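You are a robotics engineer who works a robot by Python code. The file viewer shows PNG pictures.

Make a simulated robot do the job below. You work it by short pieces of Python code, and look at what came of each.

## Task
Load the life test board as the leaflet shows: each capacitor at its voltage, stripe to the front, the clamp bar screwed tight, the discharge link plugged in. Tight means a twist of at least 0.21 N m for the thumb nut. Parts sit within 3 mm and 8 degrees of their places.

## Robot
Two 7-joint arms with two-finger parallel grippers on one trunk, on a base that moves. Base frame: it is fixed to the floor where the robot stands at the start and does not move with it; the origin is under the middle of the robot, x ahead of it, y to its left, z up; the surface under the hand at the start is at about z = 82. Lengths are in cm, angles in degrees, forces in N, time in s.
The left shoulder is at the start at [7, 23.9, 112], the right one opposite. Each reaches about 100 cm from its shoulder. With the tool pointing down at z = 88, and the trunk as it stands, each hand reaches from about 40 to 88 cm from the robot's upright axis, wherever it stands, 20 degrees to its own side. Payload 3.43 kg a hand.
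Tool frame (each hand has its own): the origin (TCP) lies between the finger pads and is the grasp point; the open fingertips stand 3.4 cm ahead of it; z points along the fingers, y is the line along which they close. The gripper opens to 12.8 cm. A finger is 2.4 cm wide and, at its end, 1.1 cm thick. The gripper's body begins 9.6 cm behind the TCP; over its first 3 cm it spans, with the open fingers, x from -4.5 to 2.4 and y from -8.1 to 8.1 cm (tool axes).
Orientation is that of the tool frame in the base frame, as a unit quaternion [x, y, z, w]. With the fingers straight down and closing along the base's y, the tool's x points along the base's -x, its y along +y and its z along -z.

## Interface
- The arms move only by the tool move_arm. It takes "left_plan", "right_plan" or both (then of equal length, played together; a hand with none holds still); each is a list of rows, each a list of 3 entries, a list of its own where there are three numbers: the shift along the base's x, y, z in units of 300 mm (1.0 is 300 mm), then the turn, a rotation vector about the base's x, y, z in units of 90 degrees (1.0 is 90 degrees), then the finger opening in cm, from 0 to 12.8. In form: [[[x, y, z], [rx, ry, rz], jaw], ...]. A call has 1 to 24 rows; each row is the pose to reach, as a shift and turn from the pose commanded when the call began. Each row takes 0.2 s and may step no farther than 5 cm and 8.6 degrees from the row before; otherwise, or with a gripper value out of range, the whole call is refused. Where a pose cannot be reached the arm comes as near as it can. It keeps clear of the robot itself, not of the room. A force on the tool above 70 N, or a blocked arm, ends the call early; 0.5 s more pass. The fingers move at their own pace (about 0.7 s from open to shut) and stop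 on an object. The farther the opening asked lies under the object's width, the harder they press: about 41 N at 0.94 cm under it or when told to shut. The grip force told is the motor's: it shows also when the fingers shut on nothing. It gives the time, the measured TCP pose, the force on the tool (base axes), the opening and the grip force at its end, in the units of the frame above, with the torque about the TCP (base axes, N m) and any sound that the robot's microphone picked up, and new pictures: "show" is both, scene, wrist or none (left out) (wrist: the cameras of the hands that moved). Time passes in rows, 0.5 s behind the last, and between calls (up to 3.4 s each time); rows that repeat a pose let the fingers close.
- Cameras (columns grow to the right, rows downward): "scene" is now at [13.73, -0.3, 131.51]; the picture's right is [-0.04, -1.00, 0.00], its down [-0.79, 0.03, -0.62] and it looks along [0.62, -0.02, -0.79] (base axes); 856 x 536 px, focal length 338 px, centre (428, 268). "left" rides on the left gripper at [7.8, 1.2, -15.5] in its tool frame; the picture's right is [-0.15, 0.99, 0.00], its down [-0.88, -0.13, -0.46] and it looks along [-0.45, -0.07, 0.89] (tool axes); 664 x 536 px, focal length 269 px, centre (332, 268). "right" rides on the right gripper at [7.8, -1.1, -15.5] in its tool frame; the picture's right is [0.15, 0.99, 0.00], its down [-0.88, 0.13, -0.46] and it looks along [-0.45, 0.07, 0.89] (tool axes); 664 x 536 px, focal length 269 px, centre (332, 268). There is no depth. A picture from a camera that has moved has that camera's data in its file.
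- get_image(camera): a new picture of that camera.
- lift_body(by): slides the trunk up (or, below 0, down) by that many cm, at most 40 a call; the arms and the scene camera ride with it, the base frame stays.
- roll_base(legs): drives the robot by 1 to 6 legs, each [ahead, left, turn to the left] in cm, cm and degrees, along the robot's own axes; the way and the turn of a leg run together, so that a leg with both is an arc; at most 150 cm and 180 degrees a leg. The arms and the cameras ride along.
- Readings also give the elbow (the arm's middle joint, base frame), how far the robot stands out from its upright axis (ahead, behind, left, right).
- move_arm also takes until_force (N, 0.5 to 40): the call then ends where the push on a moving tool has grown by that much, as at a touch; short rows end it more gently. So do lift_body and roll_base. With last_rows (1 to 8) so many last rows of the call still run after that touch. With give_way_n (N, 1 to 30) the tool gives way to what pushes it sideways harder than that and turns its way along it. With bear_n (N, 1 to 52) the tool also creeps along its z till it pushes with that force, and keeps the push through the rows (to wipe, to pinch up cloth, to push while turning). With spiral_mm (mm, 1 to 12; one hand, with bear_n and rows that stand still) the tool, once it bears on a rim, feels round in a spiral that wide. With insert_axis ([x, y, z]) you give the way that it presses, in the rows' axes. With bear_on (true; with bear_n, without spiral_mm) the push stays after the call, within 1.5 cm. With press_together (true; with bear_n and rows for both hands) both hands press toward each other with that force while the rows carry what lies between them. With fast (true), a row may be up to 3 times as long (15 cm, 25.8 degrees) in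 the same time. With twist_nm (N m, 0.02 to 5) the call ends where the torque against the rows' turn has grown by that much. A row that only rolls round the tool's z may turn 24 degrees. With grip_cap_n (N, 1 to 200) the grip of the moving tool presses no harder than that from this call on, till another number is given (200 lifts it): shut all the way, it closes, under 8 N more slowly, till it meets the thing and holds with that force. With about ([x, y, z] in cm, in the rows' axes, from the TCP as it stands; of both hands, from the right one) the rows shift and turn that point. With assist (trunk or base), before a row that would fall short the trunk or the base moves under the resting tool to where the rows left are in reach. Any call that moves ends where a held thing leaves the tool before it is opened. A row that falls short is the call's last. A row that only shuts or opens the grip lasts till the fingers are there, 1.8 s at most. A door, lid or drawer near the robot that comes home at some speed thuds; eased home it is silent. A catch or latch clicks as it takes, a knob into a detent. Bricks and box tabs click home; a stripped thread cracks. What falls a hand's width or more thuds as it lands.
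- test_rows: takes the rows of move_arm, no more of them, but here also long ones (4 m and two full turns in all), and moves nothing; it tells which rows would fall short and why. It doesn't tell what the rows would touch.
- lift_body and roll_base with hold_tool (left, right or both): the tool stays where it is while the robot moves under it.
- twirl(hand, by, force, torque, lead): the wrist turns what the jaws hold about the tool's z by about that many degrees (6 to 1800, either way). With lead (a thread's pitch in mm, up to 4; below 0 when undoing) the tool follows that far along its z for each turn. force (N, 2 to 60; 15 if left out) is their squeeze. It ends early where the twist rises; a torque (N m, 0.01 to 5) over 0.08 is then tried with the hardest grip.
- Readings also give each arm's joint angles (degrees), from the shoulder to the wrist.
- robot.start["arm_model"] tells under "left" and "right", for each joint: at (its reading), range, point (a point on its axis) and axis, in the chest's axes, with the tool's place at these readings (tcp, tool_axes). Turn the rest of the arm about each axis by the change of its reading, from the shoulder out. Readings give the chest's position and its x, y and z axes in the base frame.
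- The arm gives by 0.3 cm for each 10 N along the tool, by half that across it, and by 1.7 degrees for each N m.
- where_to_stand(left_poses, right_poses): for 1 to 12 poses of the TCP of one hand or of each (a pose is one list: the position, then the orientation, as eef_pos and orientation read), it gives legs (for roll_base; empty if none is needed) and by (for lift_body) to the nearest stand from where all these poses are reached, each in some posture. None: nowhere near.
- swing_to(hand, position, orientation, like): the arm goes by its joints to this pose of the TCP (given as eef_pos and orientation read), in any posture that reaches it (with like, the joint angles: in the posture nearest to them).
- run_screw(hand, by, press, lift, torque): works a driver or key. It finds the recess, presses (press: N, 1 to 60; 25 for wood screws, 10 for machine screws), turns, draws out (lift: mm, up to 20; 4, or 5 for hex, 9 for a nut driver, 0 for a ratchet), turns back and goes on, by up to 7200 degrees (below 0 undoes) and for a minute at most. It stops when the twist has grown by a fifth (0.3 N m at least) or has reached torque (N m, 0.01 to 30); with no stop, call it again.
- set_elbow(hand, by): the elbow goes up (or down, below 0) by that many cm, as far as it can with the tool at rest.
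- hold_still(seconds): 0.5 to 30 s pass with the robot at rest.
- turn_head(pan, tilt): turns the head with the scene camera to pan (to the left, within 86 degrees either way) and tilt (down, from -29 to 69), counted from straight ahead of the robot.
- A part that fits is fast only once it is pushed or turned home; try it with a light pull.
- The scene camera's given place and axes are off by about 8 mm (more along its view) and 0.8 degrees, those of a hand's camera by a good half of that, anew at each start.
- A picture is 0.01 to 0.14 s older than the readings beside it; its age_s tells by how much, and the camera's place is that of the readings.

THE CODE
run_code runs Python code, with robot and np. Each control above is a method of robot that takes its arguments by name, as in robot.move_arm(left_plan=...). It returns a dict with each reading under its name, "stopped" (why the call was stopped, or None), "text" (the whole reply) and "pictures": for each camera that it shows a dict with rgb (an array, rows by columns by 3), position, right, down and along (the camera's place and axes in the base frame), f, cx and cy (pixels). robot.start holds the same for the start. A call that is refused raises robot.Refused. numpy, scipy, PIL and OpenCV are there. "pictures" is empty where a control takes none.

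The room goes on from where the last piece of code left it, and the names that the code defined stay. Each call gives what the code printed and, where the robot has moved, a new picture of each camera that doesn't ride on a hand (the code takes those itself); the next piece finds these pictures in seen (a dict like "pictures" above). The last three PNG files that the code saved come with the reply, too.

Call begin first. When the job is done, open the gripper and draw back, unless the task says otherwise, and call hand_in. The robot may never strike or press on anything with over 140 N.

Request:
begin()

```text
The code runs in /workdir/runs/start0.
time_s: 0.0
left_eef_pos: [56.43, 23.13, 119.31]
left_orientation: [-0.001, 1.0, 0.0, -0.001]
left_ft_force: [-0.6, 0.4, -0.6]
left_moment: [0.01, 0.0, 0.04]
left_width: 12.78
left_gripper_force: 0.2
left_joint angles: [115.1, 38.4, -78.3, 92.5, -67.3, 115.2, -118.7]
left_elbow: [39.0, 48.18, 127.91]
right_eef_pos: [49.04, -17.82, 116.08]
right_orientation: [0.0, 1.0, -0.001, -0.001]
right_ft_force: [0.7, -0.7, -0.4]
right_moment: [-0.02, 0.01, 0.0]
right_width: 12.83
right_gripper_force: 0.0
right_joint angles: [108.0, 36.3, -67.6, 108.6, -63.6, 115.1, -98.8]
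right_elbow: [41.24, -46.99, 124.37]
trunk travel left (down, up): [-60.0, 34.0]
robot x, y, heading: [-0.08, 0.33, -0.0]
stands out: [62.0, 29.9, 56.1, 54.8]
chest position: [0.49, 0.05, 111.95]
chest axes: [[1.0, 0.0, -0.0041], [0.0, 1.0, -0.0001], [0.0041, 0.0001, 1.0]]
head pan, tilt: [-2.3, 51.6]
at 0 s; pictures: scene
```

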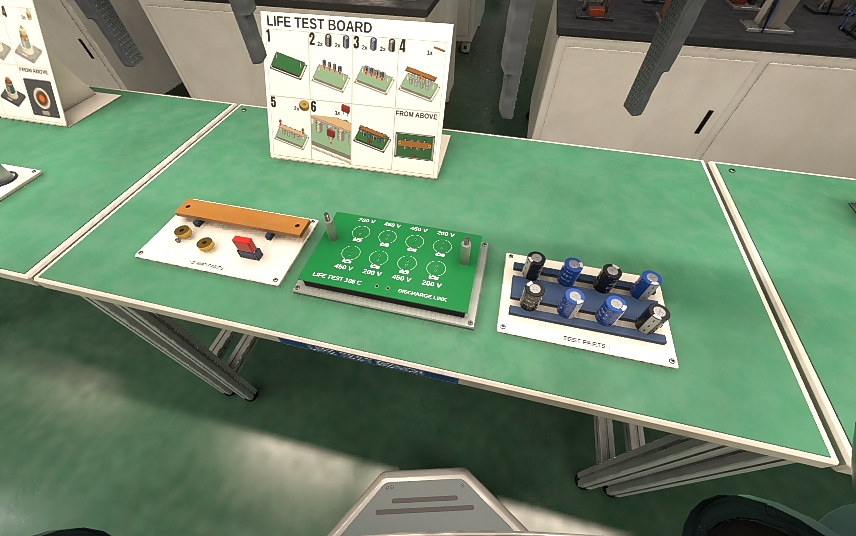

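```python
import numpy as np, json, os
from PIL import Image
print(robot.start.keys())
for k,v in robot.start.items():
    if k not in ('pictures','text'): print(k, v)
print([m for m in dir(robot) if not m.startswith('_')])
p=robot.start['pictures']['scene']
print({k:v for k,v in p.items() if k!='rgb'})
def save(p,name,crop=None,scale=1):
    im=Image.fromarray(p['rgb'] if isinstance(p,dict) else p)
    if crop: im=im.crop(crop)
    if scale!=1: im=im.resize((int(im.width*scale),int(im.height*scale)),Image.LANCZOS)
    im.save(name)
save(p,'leaf.png',(250,0,470,190),5)
L=robot.get_image(camera='left'); R=robot.get_image(camera='right')
print(L.keys())
save(L['pictures']['left'],'l.png'); save(R['pictures']['right'],'r.png')
```

```text
dict_keys(['stopped', 'text', 'time_s', 'left_eef_pos', 'left_orientation', 'left_ft_force', 'left_moment', 'left_width', 'left_gripper_force', 'left_joint angles', 'left_elbow', 'right_eef_pos', 'right_orientation', 'right_ft_force', 'right_moment', 'right_width', 'right_gripper_force', 'right_joint angles', 'right_elbow', 'trunk travel left (down, up)', 'robot x, y, heading', 'stands out', 'chest position', 'chest axes', 'head pan, tilt', 'pictures', 'arm_model'])
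stopped None
time_s 0.0
left_eef_pos [56.43, 23.13, 119.31]
left_orientation [-0.001, 1.0, 0.0, -0.001]
left_ft_force [-0.6, 0.4, -0.6]
left_moment [0.01, 0.0, 0.04]
left_width 12.78
left_gripper_force 0.2
left_joint angles [115.1, 38.4, -78.3, 92.5, -67.3, 115.2, -118.7]
left_elbow [39.0, 48.18, 127.91]
right_eef_pos [49.04, -17.82, 116.08]
right_orientation [0.0, 1.0, -0.001, -0.001]
right_ft_force [0.7, -0.7, -0.4]
right_moment [-0.02, 0.01, 0.0]
right_width 12.83
right_gripper_force 0.0
right_joint angles [108.0, 36.3, -67.6, 108.6, -63.6, 115.1, -98.8]
right_elbow [41.24, -46.99, 124.37]
trunk travel left (down, up) [-60.0, 34.0]
robot x, y, heading [-0.08, 0.33, -0.0]
stands out [62.0, 29.9, 56.1, 54.8]
chest position [0.49, 0.05, 111.95]
chest axes [[1.0, 0.0, -0.0041], [0.0, 1.0, -0.0001], [0.0041, 0.0001, 1.0]]
head pan, tilt [-2.3, 51.6]
arm_model {'left': {'at': [115.11, 38.42, -78.32, 92.48, -67.31, 115.18, -118.69], 'range': [[-66.0, 170.0], [-23.0, 147.0], [-147.0, 147.0], [2.0, 144.0], [-164.0, 164.0], [-115.0, 115.0], [-172.0, 172.0]], 'point': [[6.54, 16.31, 0.07], [6.54, 23.93, 0.07], [15.64, 31.92, 4.38], [38.38, 48.05, 15.89], [45.41, 41.42, 21.66], [55.3, 23.26, 31.47], [55.34, 23.26, 25.97]], 'axis': [[0.0, -1.0, -0.0001], [-0.4282, -0.0001, 0.9037], [-0.708, -0.6214, -0.3355], [0.533, -0.1586, -0.8311], [-0.4322, 0.7935, -0.4285], [0.8767, 0.4809, 0.0063], [-0.0072, -0.0001, 1.0]], 'slides': [False, False, False, False, False, False, False], 'tcp': [55.47, 23.26, 7.87], 'tool_axes': [[-1.0, -0.001, -0.0072], [-0.001, 1.0, 0.0001], [0.0072, 0.0001, -1.0]]}, 'right': {'at': [107.99, 36.31, -67.57, 108.61, -63.57, 115.1, -98.78], 'range': [[-66.0, 170.0], [-23.0, 147.0], [-147.0, 147.0], [2.0, 144.0], [-164.0, 164.0], [-115.0, 115.0], [-172.0, 172.0]],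 'point': [[6.54, -16.34, 0.06], [6.54, -23.96, 0.06], [16.38, -31.57, 3.3], [40.64, -46.9, 12.6], [44.88, -38.31, 18.52], [47.97, -17.83, 28.25], [48.01, -17.83, 22.75]], 'axis': [[0.0, -1.0, -0.0001], [0.3129, 0.0001, -0.9498], [0.7654, -0.5921, 0.252], [-0.5038, -0.3076, 0.8072], [0.1352, 0.8949, 0.4254], [-0.9882, 0.1527, -0.0071], [0.0072, 0.0001, -1.0]], 'slides': [False, False, False, False, False, False, False], 'tcp': [48.14, -17.83, 4.65], 'tool_axes': [[-1.0, 0.0001, -0.0072], [0.0001, 1.0, 0.0001], [0.0072, 0.0001, -1.0]]}}
['Refused', 'start']
{'position': array([ 13.73,  -0.3 , 131.51]), 'right': array([-3.930e-02, -9.992e-01,  3.000e-04]), 'down': array([-0.7857,  0.0307, -0.6178]), 'along': array([ 0.6173, -0.0245, -0.7863]), 'f': 338.4, 'cx': 428.0, 'cy': 268.0, 'age_s': 0.044}
dict_keys(['stopped', 'text', 'taken', 'pictures'])
at 0 s; pictures: leaf.png, l.png, r.png
```

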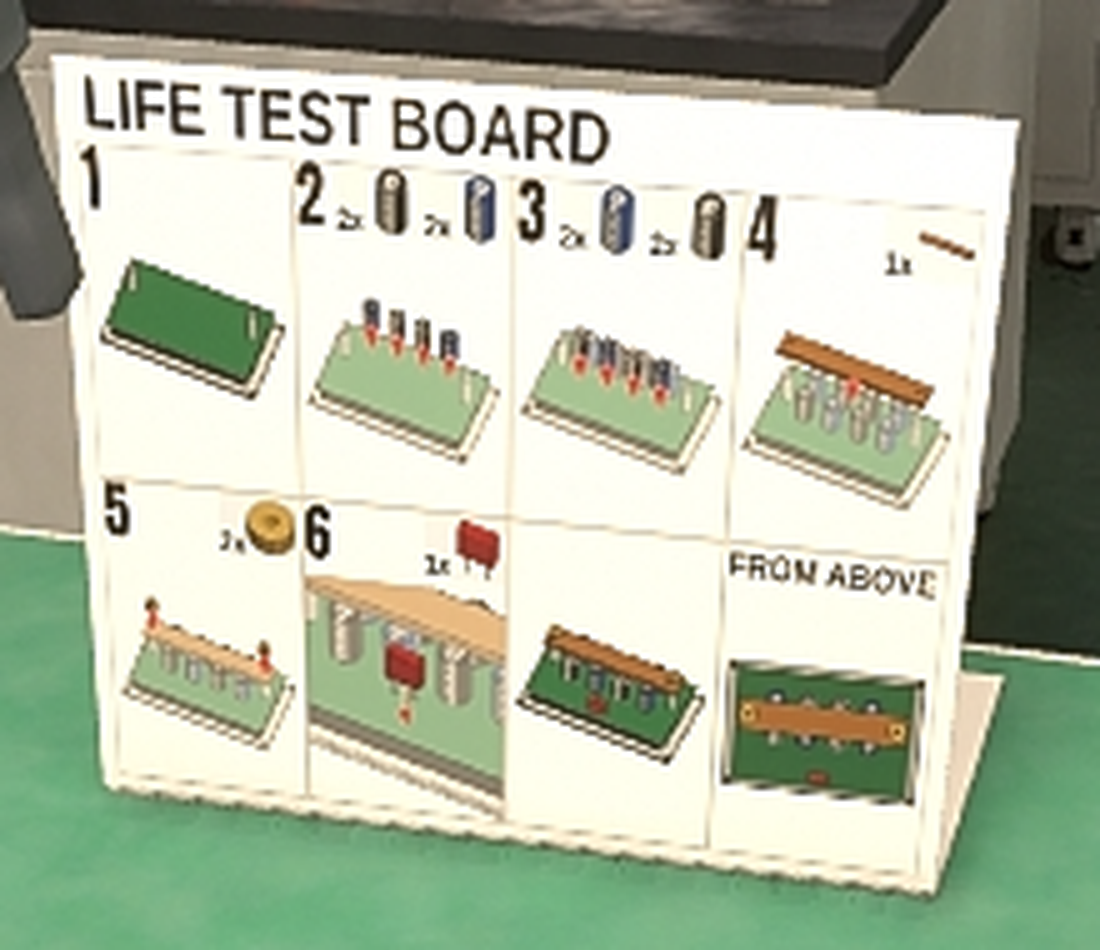

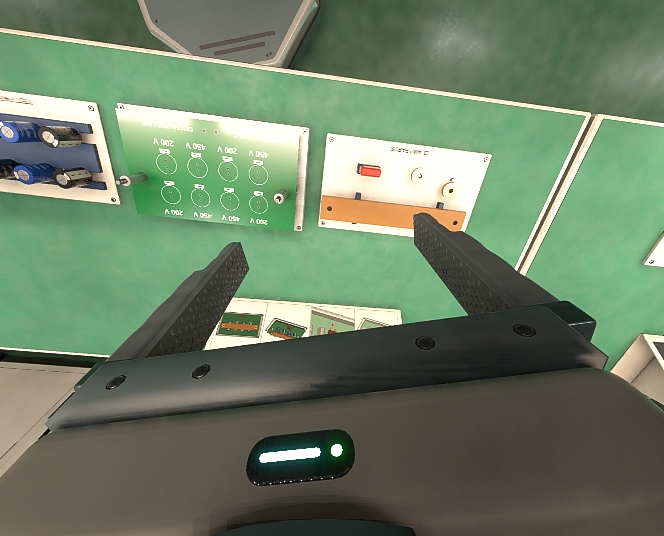

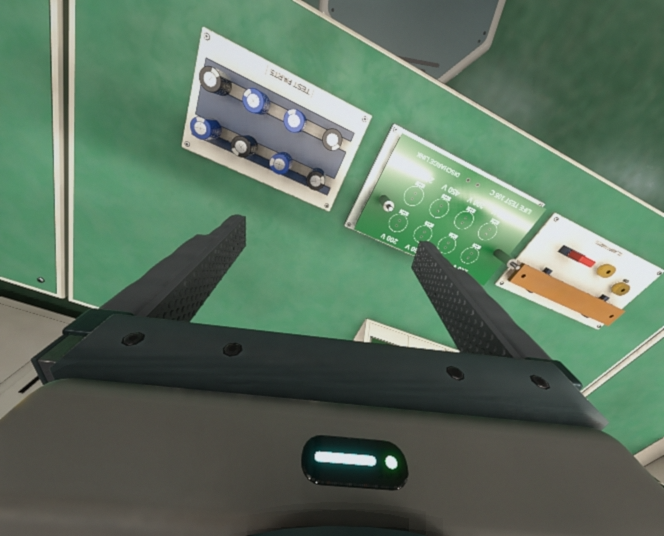

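```python
import cv2
from scipy.spatial.transform import Rotation as Rot
np.set_printoptions(precision=3,suppress=True,linewidth=150)
def ray(p,u,v):
    d=np.array(p['along'])+np.array(p['right'])*(u-p['cx'])/p['f']+np.array(p['down'])*(v-p['cy'])/p['f']
    return np.array(p['position'],float),d/np.linalg.norm(d)
def onz(p,u,v,z):
    o,d=ray(p,u,v); return o+d*(z-o[2])/d[2]
def proj(p,X):
    X=np.asarray(X,float)-np.array(p['position']); z=X@np.array(p['along'])
    return np.stack([p['cx']+p['f']*(X@np.array(p['right']))/z, p['cy']+p['f']*(X@np.array(p['down']))/z],-1)
def tri(obs):
    A=np.zeros((3,3));b=np.zeros(3)
    for p,u,v in obs:
        o,d=ray(p,u,v);M=np.eye(3)-np.outer(d,d);A+=M;b+=M@o
    X=np.linalg.solve(A,b)
    return X,[np.round(proj(p,X)-[u,v],1) for p,u,v in obs]
S0=robot.start['pictures']['scene'];L0=L['pictures']['left'];R0=R['pictures']['right']
for q in (L0,R0): print({k:v for k,v in q.items() if k!='rgb'})
for n,(u,v) in dict(tFL=(35,282),tFR=(835,465),tBL=(240,104),tBR=(705,161),bFL=(293,292),bFR=(473,328),bBR=(489,236),leafL=(272,157),leafR=(438,178),cFL=(498,332),cFR=(678,366),cBL=(507,253),pFL=(136,256),pFR=(281,285),pBR=(319,220)).items():
    print(n,onz(S0,u,v,82))
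save(S0,'a.png',(280,190,500,340),5)
save(S0,'b.png',(485,235,695,375),5)
save(S0,'c.png',(125,185,335,295),5)
```

```text
{'position': array([ 48.8 ,  24.3 , 134.71]), 'right': array([ 0.144,  0.99 , -0.001]), 'down': array([ 0.881, -0.128,  0.456]), 'along': array([ 0.451, -0.067, -0.89 ]), 'f': 268.8, 'cx': 332.0, 'cy': 268.0, 'age_s': 0.014}
{'position': array([ 41.29, -18.88, 131.68]), 'right': array([-0.147,  0.989,  0.002]), 'down': array([0.881, 0.13 , 0.454]), 'along': array([ 0.449,  0.069, -0.891]), 'f': 268.8, 'cx': 332.0, 'cy': 268.0, 'age_s': 0.044}
tFL [52.16 69.02 82.  ]
tFR [ 18.598 -52.524  82.   ]
tBL [117.405  52.125  82.   ]
tBR [ 83.595 -71.719  82.   ]
bFL [48.154 22.14  82.   ]
bFR [39.859 -8.697 82.   ]
bBR [ 60.294 -14.416  82.   ]
leafL [89.475 35.833 82.   ]
leafR [79.408 -5.251 82.   ]
cFL [ 38.98  -12.656  82.   ]
cFR [ 32.238 -38.974  82.   ]
cBL [ 55.679 -17.206  82.   ]
pFL [57.699 53.869 82.   ]
pFR [49.76  24.598 82.   ]
pBR [66.261 20.459 82.   ]
at 0 s; pictures: a.png, b.png, c.png
```

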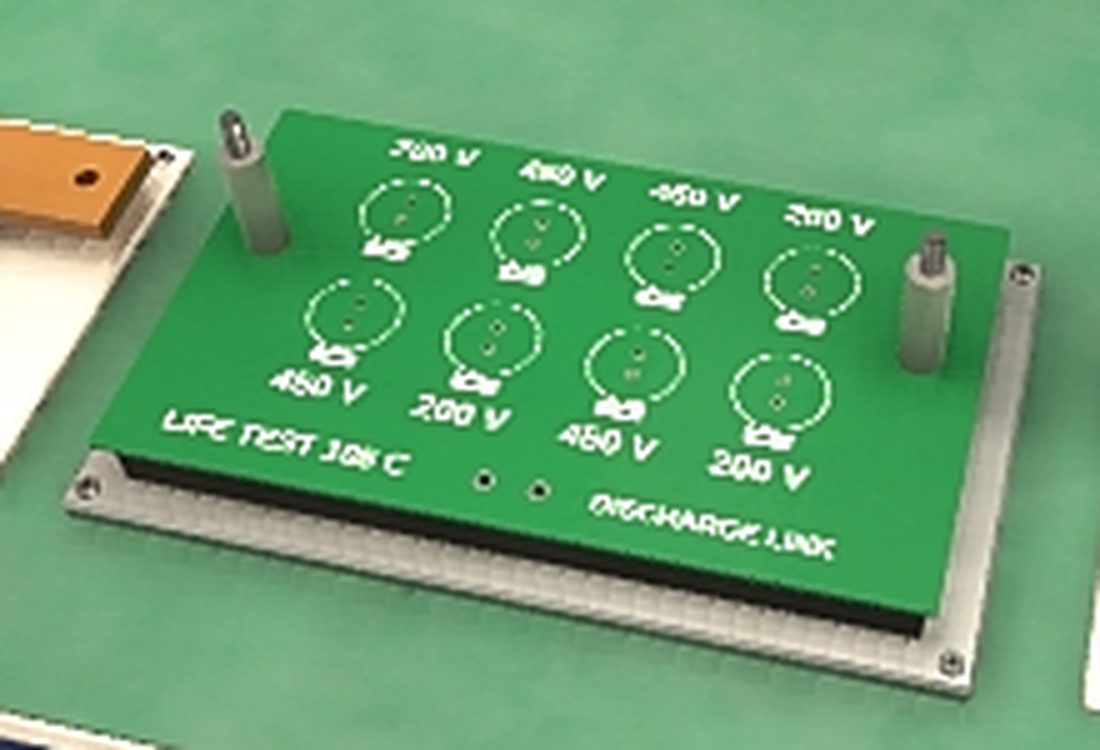

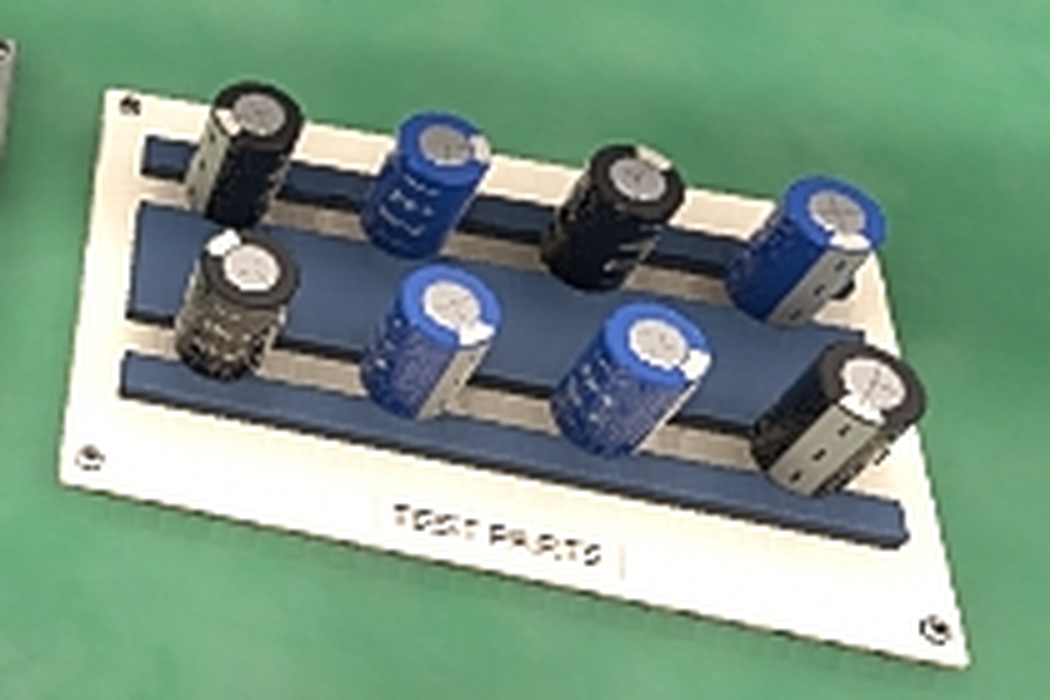

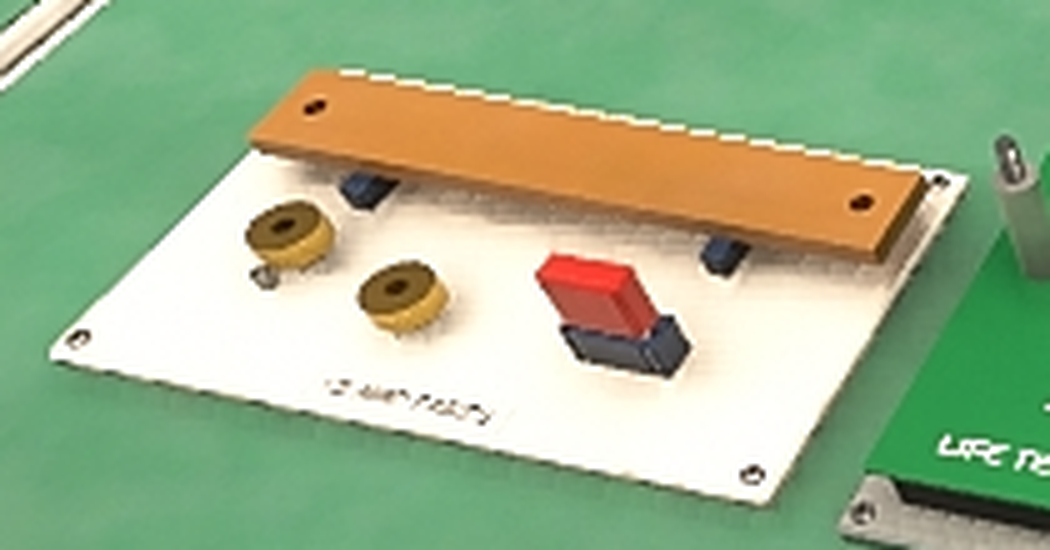

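```python
r=robot.turn_head(pan=86,tilt=50); save(r['pictures']['scene'],'a.png')
r=robot.turn_head(pan=-86,tilt=50); save(r['pictures']['scene'],'b.png')
r=robot.turn_head(pan=0,tilt=50); print(r['text'])
```

```text
time_s: 7.0
left_eef_pos: [56.46, 23.16, 119.32]
left_orientation: [-0.001, 1.0, 0.0, -0.001]
left_ft_force: [0.5, -0.2, -0.3]
left_moment: [0.0, 0.0, -0.02]
left_width: 12.78
left_gripper_force: 0.1
left_joint angles: [115.1, 38.4, -78.3, 92.4, -67.3, 115.2, -118.8]
left_elbow: [39.15, 48.15, 127.71]
right_eef_pos: [49.07, -17.8, 116.1]
right_orientation: [0.0, 1.0, -0.001, -0.001]
right_ft_force: [0.4, -0.4, -0.2]
right_moment: [0.0, -0.01, 0.0]
right_width: 12.83
right_gripper_force: 0.1
right_joint angles: [108.0, 36.3, -67.6, 108.5, -63.6, 115.1, -98.8]
right_elbow: [41.19, -47.02, 124.53]
trunk travel left (down, up): [-60.0, 34.0]
robot x, y, heading: [-0.08, 0.33, -0.0]
stands out: [62.0, 29.9, 56.1, 54.8]
chest position: [0.49, 0.05, 111.95]
chest axes: [[1.0, 0.0, -0.0041], [0.0, 1.0, -0.0001], [0.0041, 0.0001, 1.0]]
head pan, tilt: [-0.1, 50.0]
at 7 s; pictures: scene, a.png, b.png
```

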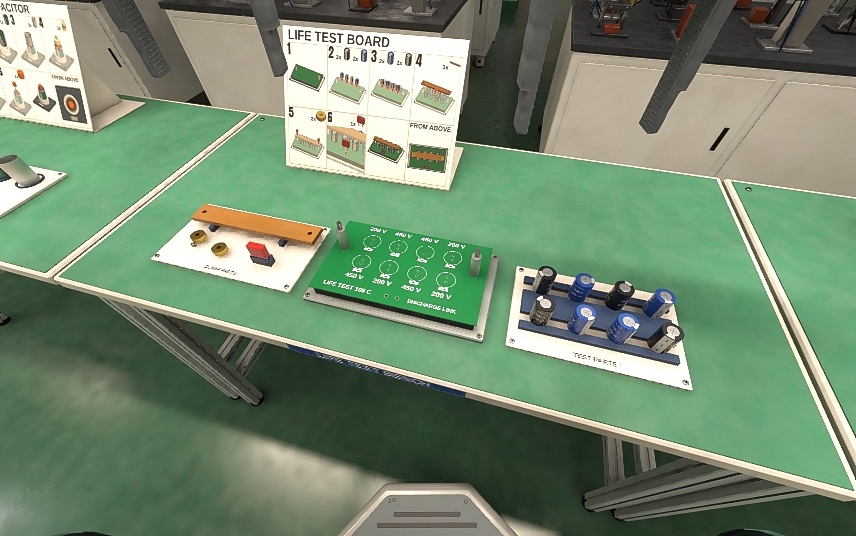

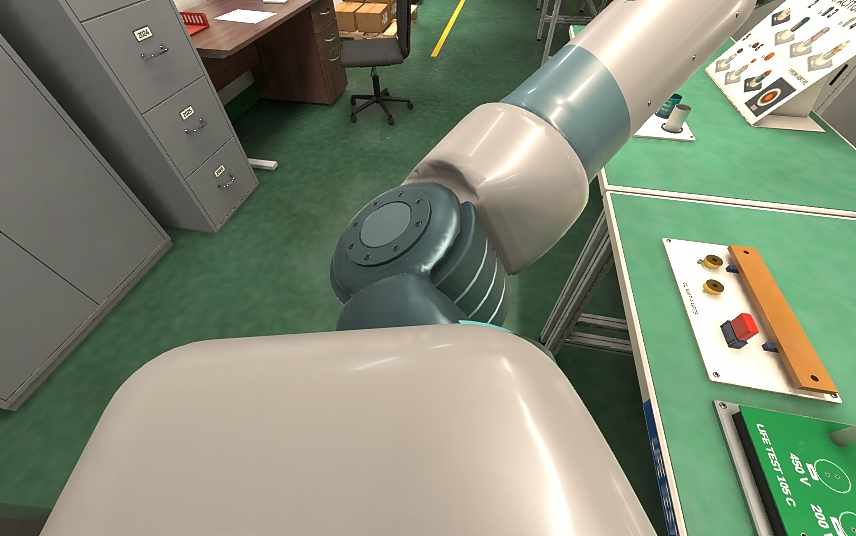

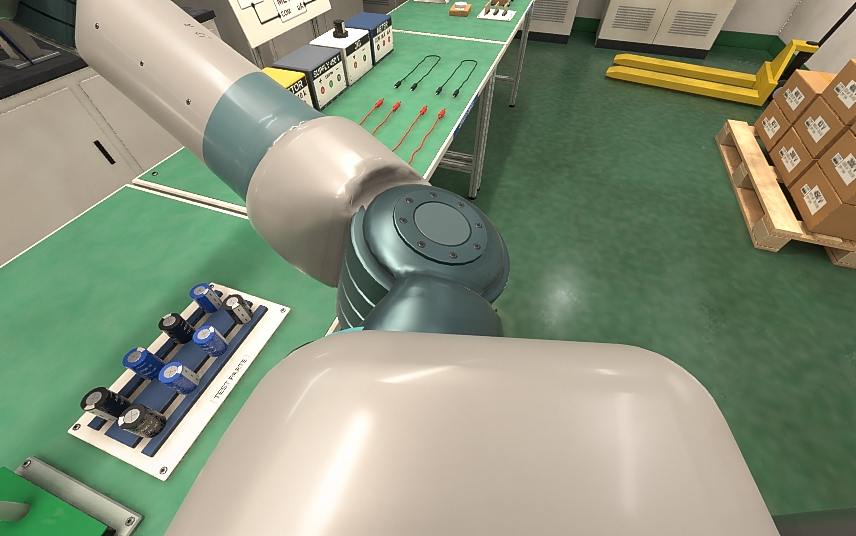

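```python
AM=robot.start['arm_model']
def fk(hand,q):
    m=AM[hand];R_=np.eye(3);t=np.zeros(3)
    for i in range(7):
        a=np.array(m['axis'][i]);a=a/np.linalg.norm(a);pt=np.array(m['point'][i])
        Ri=Rot.from_rotvec(a*np.radians(q[i]-m['at'][i])).as_matrix()
        t=t+R_@(pt-Ri@pt);R_=R_@Ri
    return R_@np.array(m['tcp'])+t, R_@np.array(m['tool_axes']).T
def Rdown(yaw):
    return Rot.from_euler('z',yaw,degrees=True).as_matrix()@np.diag([-1.,1,-1])
from scipy.optimize import least_squares
def ik(hand,P,Rm,q0=None):
    m=AM[hand];lo,hi=np.array(m['range']).T
    q0=np.clip(m['at'] if q0 is None else q0,lo+1,hi-1);mid=(lo+hi)/2
    def f(q):
        p,R_=fk(hand,q)
        return np.r_[p-P,Rot.from_matrix(R_@Rm.T).as_rotvec()*30,0.3*((q-mid)/(hi-lo)*2)**3]
    s=least_squares(f,q0,bounds=(lo,hi),max_nfev=60)
    return s.x,np.abs(s.fun[:6]).max()
for hand,P in [('right',(60,0,90)),('right',(60,10,90)),('right',(55,-40,90)),('right',(55,-22,90)),('left',(60,-12,90)),('left',(55,42,90)),('right',(60,10,105))]:
    q,e=ik(hand,np.array(P)-[0.5,0,112],Rdown(0));print(hand,P,np.round(q),round(e,2))
```

```text
right (60, 0, 90) [ 100.   14. -102.   92.  -80.   80. -104.] 0.0
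right (60, 10, 90) [  99.    1. -101.   80.  -79.   81. -103.] 0.0
right (55, -40, 90) [  98.   64.  -98.  108.  -87.   88. -136.] 0.0
right (55, -22, 90) [ 100.   45. -102.  113.  -85.   83. -112.] 0.0
left (60, -12, 90) [  98.   -1. -100.   77.  -79.   82. -103.] 0.0
left (55, 42, 90) [  97.   66.  -98.  107.  -87.   88. -139.] 0.0
right (60, 10, 105) [ 113.    0. -100.   75.  -65.   87. -108.] 0.0
at 7 s; pictures: none, as the robot has not moved
```

```python
r=robot.roll_base(legs=[[-7,0,0],[0,0,-15.3],[0,16,0]]); print(r['text'])
```

```text
time_s: 10.4
left_eef_pos: [58.14, 22.53, 119.33]
left_orientation: [0.136, 0.991, -0.001, 0.0]
left_ft_force: [0.1, -0.2, 0.1]
left_moment: [-0.01, 0.01, -0.01]
left_width: 12.78
left_gripper_force: 0.2
left_joint angles: [115.1, 38.4, -78.3, 92.4, -67.3, 115.2, -118.8]
left_elbow: [47.7, 50.87, 127.72]
right_eef_pos: [39.89, -15.1, 116.16]
right_orientation: [0.137, 0.991, -0.001, -0.001]
right_ft_force: [0.5, 0.4, 0.6]
right_moment: [-0.04, -0.02, -0.02]
right_width: 12.83
right_gripper_force: 0.1
right_joint angles: [108.0, 36.2, -67.6, 108.5, -63.6, 115.1, -98.8]
right_elbow: [24.49, -41.04, 124.23]
trunk travel left (down, up): [-60.0, 34.0]
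robot x, y, heading: [-2.37, 15.19, -15.6]
stands out: [62.0, 29.9, 56.2, 54.6]
chest position: [-2.24, 15.12, 111.97]
chest axes: [[0.9629, -0.2697, -0.0041], [0.2697, 0.963, -0.0014], [0.0043, 0.0002, 1.0]]
head pan, tilt: [-0.1, 50.0]
at 10 s; pictures: scene
```

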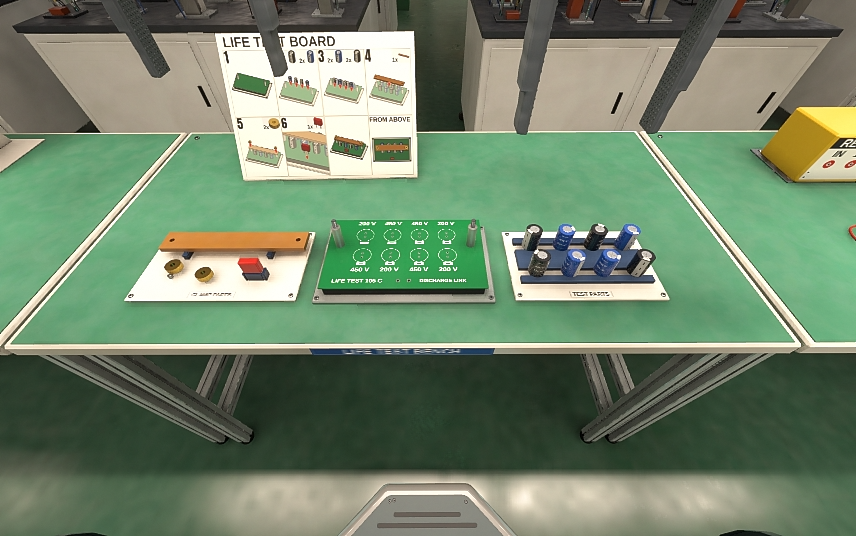

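```python
TH=-15.4; O=np.array([-2.37,15.19,0]); RW=Rot.from_euler('z',TH,degrees=True).as_matrix()
def toB(P): return O+RW@np.asarray(P,float)
def toW(P): return RW.T@(np.asarray(P,float)-O)
ST={'r':r}
def upd(r):
    if 'left_eef_pos' in r: ST['r']=r
    return r
def pose(h,r=None):
    r=r or ST['r']
    return toW(r[h+'_eef_pos']), RW.T@Rot.from_quat(r[h+'_orientation']).as_matrix()
def yawof(Rm): return np.degrees(np.arctan2(-Rm[1,0],-Rm[0,0]))
JAW={'left':12.8,'right':12.8}
def show(h,r=None):
    r=r or ST['r'];P,Rm=pose(h,r)
    print(h,'t',r['time_s'],'P',P.round(2),'yaw %.1f'%yawof(Rm),'z',Rm[:,2].round(3),'F',(RW.T@np.array(r[h+'_ft_force'])).round(1),'M',(RW.T@np.array(r[h+'_moment'])).round(2),'w',r[h+'_width'],'g',r[h+'_gripper_force'],'q',np.round(r[h+'_joint angles']).astype(int).tolist(),'stop',r['stopped'])
def extra(r):
    ks=('time_s','left_','right_','trunk travel','robot x','stands out','chest','head pan')
    t=[l for l in r['text'].split('\n') if not l.startswith(ks)]
    if t: print('   >>',' | '.join(t))
def row(dP,rv,j): return [list(map(float,RW@np.asarray(dP,float)/30)),list(map(float,RW@np.asarray(rv,float)/90)),float(j)]
def rel(h,dP=(0,0,0),rv=(0,0,0),jaw=None,step=3.0,astep=7.5,hold=0,n=None,quiet=False,**kw):
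    """shift dP (W, cm) and turn rv (W, deg) from the commanded pose"""
    dP=np.asarray(dP,float);rv=np.asarray(rv,float)
    if jaw is not None: JAW[h]=jaw
    N=n or max(1,int(np.ceil(max(np.linalg.norm(dP)/step,np.linalg.norm(rv)/astep)-1e-9)))
    calls=int(np.ceil(N/(24-hold)));n1=int(np.ceil(N/calls))
    for c in range(calls):
        rows=[row(dP/calls*(i+1)/n1,rv/calls*(i+1)/n1,JAW[h]) for i in range(n1)]
        if c==calls-1: rows+=[rows[-1]]*hold
        r=upd(robot.move_arm(**{h+'_plan':rows},**kw))
        if not quiet: extra(r)
        if r['stopped']: print('STOPPED',r['stopped']);break
    return r
def go(h,P,Rm=None,yaw=None,fine=0,**kw):
    P0,R0_=pose(h)
    if yaw is not None: Rm=Rdown(yaw)
    if Rm is None: Rm=R0_
    rv=Rot.from_matrix(Rm@R0_.T).as_rotvec(degrees=True)
    r=rel(h,np.asarray(P,float)-P0,rv,**kw)
    for i in range(fine):
        if r['stopped']: break
        P0,R0_=pose(h);rv=Rot.from_matrix(Rm@R0_.T).as_rotvec(degrees=True);d=np.asarray(P,float)-P0
        if np.linalg.norm(d)<0.025 and np.linalg.norm(rv)<0.2: break
        r=rel(h,d,rv,hold=1,quiet=True)
    return r
PICS={}
def snap(h,name=None):
    p=robot.get_image(camera=h)['pictures'][h]
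    q=dict(rgb=p['rgb'],position=toW(p['position']),right=RW.T@p['right'],down=RW.T@p['down'],along=RW.T@p['along'],f=p['f'],cx=p['cx'],cy=p['cy'],cam=h)
    if h!='scene': q['P'],q['R']=pose(h)
    if name: PICS[name]=q
    return q
S1=snap('scene','S1')
for n,(u,v) in dict(bFL=(313,303),bFR=(495,302),bBR=(487,227),leafL=(243,180),leafR=(416,177),cFL=(516,300),cFR=(669,299),cBL=(502,232),pFL=(125,301),pFR=(296,301),pBR=(315,233)).items():
    print(n,onz(S1,u,v,82))
print(tri([(S0,262,12),(seen['scene'],216,34)]), toW(tri([(S0,262,12),(seen['scene'],216,34)])[0]))
show('left');show('right')
go('left',[52,38,112],yaw=0);show('left')
go('right',[57,-10,110],yaw=0);show('right')
go('right',[57,3,100],yaw=0,fine=2);show('right')
save(snap('right','R1'),'a.png',scale=2)
save(snap('left','L1'),'b.png',scale=2)
```

```text
bFL [47.102 19.95  82.   ]
bFR [ 47.179 -12.11   82.   ]
bBR [ 66.323 -12.933  82.   ]
leafL [83.096 44.602 82.   ]
leafR [84.188  2.478 82.   ]
cFL [ 47.589 -15.891  82.   ]
cFR [ 47.689 -43.153  82.   ]
cBL [ 64.795 -15.904  82.   ]
pFL [47.665 53.216 82.   ]
pFR [47.538 23.042 82.   ]
pBR [64.641 23.246 82.   ]
(array([103.446,  31.944, 108.295]), [array([-0.1, -0.2]), array([0.1, 0.2])]) [ 97.568  44.253 108.295]
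left t 10.4 P [ 56.39  23.15 119.33] yaw -0.2 z [ 0.    -0.002 -1.   ] F [ 0.1 -0.2  0.1] M [-0.01  0.01 -0.01] w 12.78 g 0.2 q [115, 38, -78, 92, -67, 115, -119] stop None
right t 10.4 P [ 48.79 -17.98 116.16] yaw -0.3 z [-0.002 -0.002 -1.   ] F [0.4 0.5 0.6] M [-0.03 -0.03 -0.02] w 12.83 g 0.1 q [108, 36, -68, 108, -64, 115, -99] stop None
   >> left joints allow a turn about the tool's z of: [40.0, -310.0]
left t 12.7 P [ 51.8   37.62 112.05] yaw -0.2 z [ 0.  0. -1.] F [ 0.3 -0.  -0.5] M [ 0.02 -0.    0.02] w 12.78 g 0.0 q [126, 60, -101, 105, -67, 105, -134] stop None
   >> right joints allow a turn about the tool's z of: [310.0, -60.0]
right t 15.2 P [ 56.93  -9.91 109.85] yaw 0.2 z [-0.     0.002 -1.   ] F [0.1 0.7 0.9] M [-0.02  0.03  0.  ] w 12.83 g 0.1 q [111, 27, -87, 97, -69, 100, -108] stop None
   >> right joints allow a turn about the tool's z of: [300.0, -70.0]
right t 18.2 P [56.74  2.92 99.97] yaw 0.1 z [ 0.005  0.005 -1.   ] F [ 0.3 -0.3 -0.8] M [-0.02 -0.01  0.02] w 12.83 g 0.2 q [104, 12, -91, 93, -76, 91, -99] stop None
at 18 s; pictures: scene, a.png, b.png
```

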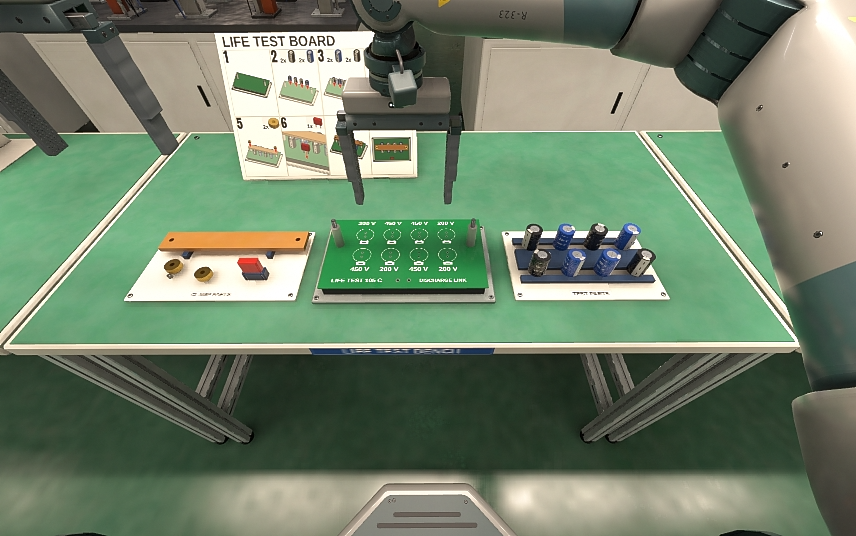

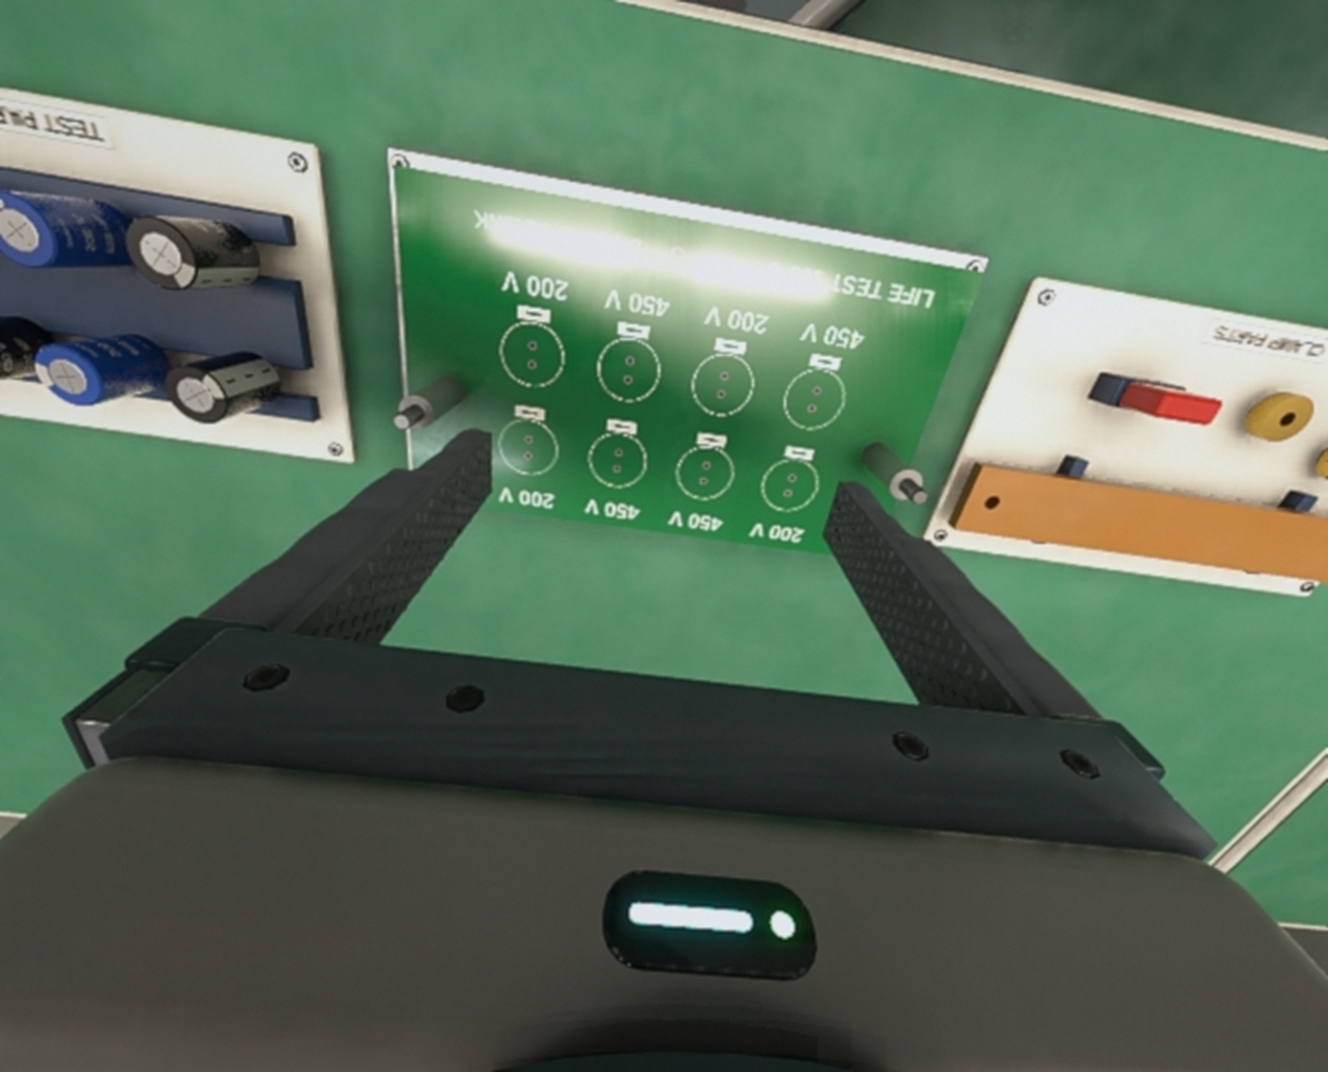

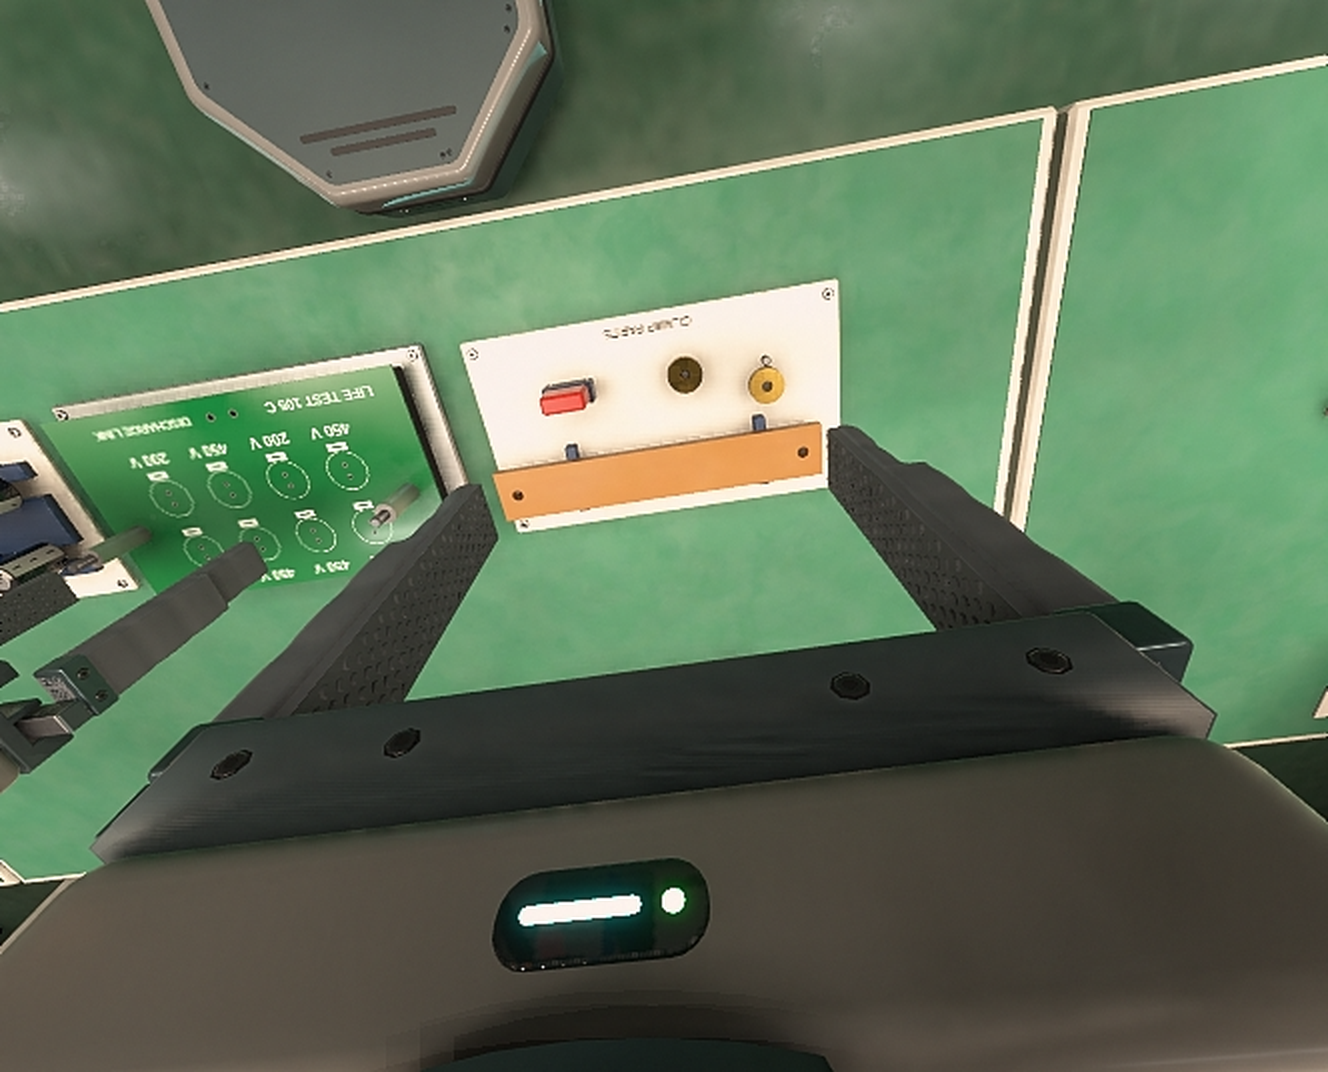

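```python
def st(h):
    r=ST['r'];P,Rm=pose(h);print(r['time_s'],P.round(2),'yaw %.2f'%yawof(Rm),Rm[:2,2].round(3),r['robot x, y, heading'],r['chest position'],r[h+'_joint angles'])
st('right')
upd(robot.hold_still(seconds=1));st('right')
upd(robot.hold_still(seconds=1));st('right')
for d in [(0,0,0),(0.1,0,0),(0.1,0,0),(0.1,0,0),(0.1,0,0),(-0.1,0,0),(-0.1,0,0),(-0.1,0,0),(0,0.1,0),(0,0.1,0),(0,0.1,0),(0,-0.1,0),(0,-0.1,0),(0,0,0)]:
    rel('right',d,hold=2,quiet=True);print(d,end=' ');st('right')
```

```text
18.2 [56.74  2.92 99.97] yaw 0.11 [0.005 0.005] [-2.37, 15.18, -15.7] [-2.16, 15.1, 111.88] [104.3, 12.2, -90.9, 93.4, -76.4, 90.8, -99.2]
19.2 [56.73  2.92 99.98] yaw 0.11 [0.005 0.005] [-2.37, 15.18, -15.7] [-2.16, 15.1, 111.88] [104.3, 12.2, -90.9, 93.4, -76.4, 90.8, -99.2]
20.2 [56.72  2.92 99.97] yaw 0.11 [0.005 0.005] [-2.37, 15.18, -15.7] [-2.16, 15.1, 111.88] [104.3, 12.2, -90.9, 93.4, -76.4, 90.8, -99.2]
(0, 0, 0) 20.8 [56.72  2.92 99.97] yaw 0.11 [0.005 0.005] [-2.37, 15.18, -15.7] [-2.16, 15.1, 111.88] [104.3, 12.2, -90.9, 93.4, -76.4, 90.8, -99.2]
(0.1, 0, 0) 21.5 [57.09  2.82 99.99] yaw 0.11 [0.005 0.005] [-2.37, 15.18, -15.7] [-2.15, 15.1, 111.88] [104.2, 12.1, -90.9, 93.0, -76.4, 90.9, -99.5]
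(0.1, 0, 0) 22.2 [ 57.27   2.93 100.08] yaw 0.11 [0.005 0.007] [-2.37, 15.18, -15.7] [-2.16, 15.1, 111.88] [104.3, 12.1, -90.8, 92.8, -76.4, 91.0, -99.7]
(0.1, 0, 0) 22.9 [ 57.2    2.96 100.07] yaw 0.22 [0.007 0.005] [-2.37, 15.18, -15.7] [-2.15, 15.1, 111.88] [104.3, 12.0, -90.8, 92.5, -76.4, 91.0, -99.9]
(0.1, 0, 0) 23.8 [ 57.53   2.8  100.32] yaw 0.23 [0.005 0.005] [-2.37, 15.18, -15.7] [-2.11, 15.23, 111.71] [105.0, 11.8, -91.7, 91.9, -75.7, 90.5, -100.5]
(-0.1, 0, 0) 24.4 [ 57.36   2.9  100.2 ] yaw 0.23 [0.005 0.005] [-2.37, 15.18, -15.7] [-2.1, 15.22, 111.71] [105.0, 11.9, -91.7, 92.2, -75.7, 90.5, -100.2]
(-0.1, 0, 0) 25.1 [ 57.27   2.86 100.16] yaw 0.23 [0.005 0.005] [-2.37, 15.18, -15.7] [-2.11, 15.23, 111.71] [105.0, 11.9, -91.7, 92.4, -75.7, 90.5, -100.1]
(-0.1, 0, 0) 25.8 [ 57.2    3.05 100.03] yaw 0.23 [0.005 0.005] [-2.37, 15.18, -15.7] [-2.11, 15.23, 111.71] [104.9, 11.9, -91.7, 92.6, -75.7, 90.4, -99.9]
(0, 0.1, 0) 26.5 [ 57.11   3.07 100.01] yaw 0.23 [0.005 0.005] [-2.37, 15.18, -15.7] [-2.1, 15.23, 111.71] [104.9, 11.8, -91.7, 92.4, -75.7, 90.4, -99.9]
(0, 0.1, 0) 27.3 [ 57.04   3.1  100.11] yaw 0.23 [0.005 0.005] [-2.37, 15.18, -15.7] [-2.11, 15.23, 111.71] [105.0, 11.7, -91.6, 92.5, -75.7, 90.5, -99.8]
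(0, 0.1, 0) 28.2 [ 57.12   3.18 100.14] yaw 0.23 [0.005 0.005] [-2.37, 15.18, -15.7] [-2.11, 15.23, 111.71] [104.9, 11.6, -91.7, 92.3, -75.7, 90.4, -99.8]
(0, -0.1, 0) 28.9 [ 57.14   3.19 100.15] yaw 0.23 [0.005 0.005] [-2.37, 15.18, -15.7] [-2.11, 15.23, 111.71] [104.9, 11.6, -91.7, 92.3, -75.7, 90.4, -99.8]
(0, -0.1, 0) 29.6 [57.04  2.88 99.99] yaw 0.23 [0.005 0.005] [-2.37, 15.18, -15.7] [-2.11, 15.22, 111.71] [104.9, 11.9, -91.7, 92.8, -75.8, 90.3, -99.7]
(0, 0, 0) 30.3 [57.06  2.92 99.99] yaw 0.23 [0.005 0.005] [-2.37, 15.18, -15.7] [-2.11, 15.23, 111.71] [104.9, 11.8, -91.7, 92.7, -75.8, 90.3, -99.7]
at 30 s; pictures: scene
```

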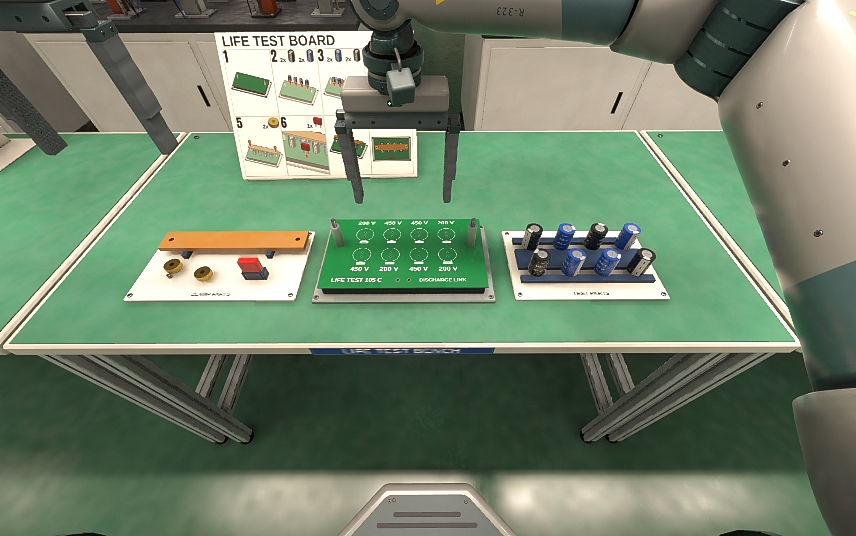

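```python
def spin(h,dyaw,**kw): return rel(h,(0,0,0),(0,0,dyaw),astep=15,**kw)
views=[([60,4,97],0),([58,4,97],45),([57,6,97],-45),([56,2,97],-90),([54,3,97],-135),([53,4,97],-180),([55,6,97],-225),([54,4,106],-180),([56,2,106],-90),([60,4,106],0)]
for i,(P,y) in enumerate(views):
    cy=yawof(pose('right')[1]); 
    if cy>80: cy-=360
    if abs(y-cy)>20: spin('right',y-cy,quiet=True)
    go('right',P,yaw=y,hold=1,quiet=True);show('right');snap('right','RB%d'%i)
def sheet(names,fn,cols=3,crop=None,scale=1):
    ims=[Image.fromarray((PICS[n] if isinstance(n,str) else n)['rgb']) for n in names]
    if crop: ims=[i.crop(crop) for i in ims]
    w,h=int(ims[0].width*scale),int(ims[0].height*scale)
    S=Image.new('RGB',(w*cols,h*int(np.ceil(len(ims)/cols))))
    for k,i in enumerate(ims): S.paste(i.resize((w,h),Image.LANCZOS),(k%cols*w,k//cols*h))
    S.save(fn)
sheet(['RB%d'%i for i in range(10)],'a.png',crop=(0,0,664,380))
```

```text
right t 31.4 P [60.27  3.92 97.04] yaw -0.1 z [-0.009 -0.007 -1.   ] F [-1.7 -0.4  0.6] M [-0.   -0.02 -0.02] w 12.83 g 0.0 q [102, 9, -93, 86, -78, 90, -104] stop None
right t 33.6 P [58.03  3.93 97.26] yaw 45.2 z [ 0.004  0.    -1.   ] F [0.4 0.3 0.4] M [-0.01  0.02  0.  ] w 12.83 g 0.0 q [100, 10, -90, 91, -80, 91, -145] stop None
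right t 36.4 P [56.83  6.16 97.  ] yaw -45.0 z [ 0.  0. -1.] F [0.  0.  0.3] M [ 0.02 -0.03  0.  ] w 12.83 g 0.0 q [105, 8, -96, 90, -76, 86, -54] stop None
right t 38.7 P [55.92  2.   96.99] yaw -90.0 z [-0.001 -0.002 -1.   ] F [ 0.8 -0.1 -0.2] M [-0.   -0.02  0.01] w 12.83 g 0.1 q [108, 13, -100, 97, -74, 82, -9] stop None
right t 40.7 P [54.01  2.92 97.04] yaw -135.2 z [ 0.006  0.001 -1.   ] F [0.4 0.1 0.1] M [0.01 0.02 0.01] w 12.83 g 0.1 q [112, 12, -104, 100, -71, 77, 38] stop None
right t 42.8 P [52.92  3.98 97.09] yaw -179.7 z [ 0.    -0.002 -1.   ] F [ 1.1 -0.7  0. ] M [-0.02  0.04  0.02] w 12.83 g 0.0 q [116, 9, -109, 100, -67, 72, 83] stop None
right t 45.2 P [54.97  6.17 96.7 ] yaw 135.0 z [ 0.006  0.    -1.   ] F [-0.8 -0.3 -0.3] M [-0.03  0.01  0.  ] w 12.83 g 0.0 q [120, 4, -116, 94, -60, 67, 122] stop None
right t 48.1 P [ 54.2    3.89 106.16] yaw -179.7 z [-0.001  0.004 -1.   ] F [0.2 0.3 0.5] M [-0.02  0.01 -0.01] w 12.83 g 0.0 q [122, 10, -104, 94, -59, 80, 77] stop None
right t 50.9 P [ 55.98   1.77 105.84] yaw -90.1 z [-0.002 -0.003 -1.   ] F [0.3 0.7 0.6] M [ 0.   -0.01 -0.03] w 12.83 g 0.2 q [112, 13, -92, 92, -69, 92, -11] stop None
right t 53.8 P [ 59.87   3.9  105.83] yaw -0.0 z [ 0.002  0.002 -1.   ] F [ 0.7 -0.5  0.8] M [0.   0.02 0.02] w 12.83 g 0.1 q [105, 8, -84, 82, -77, 100, -105] stop None
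at 54 s; pictures: scene, a.png
```

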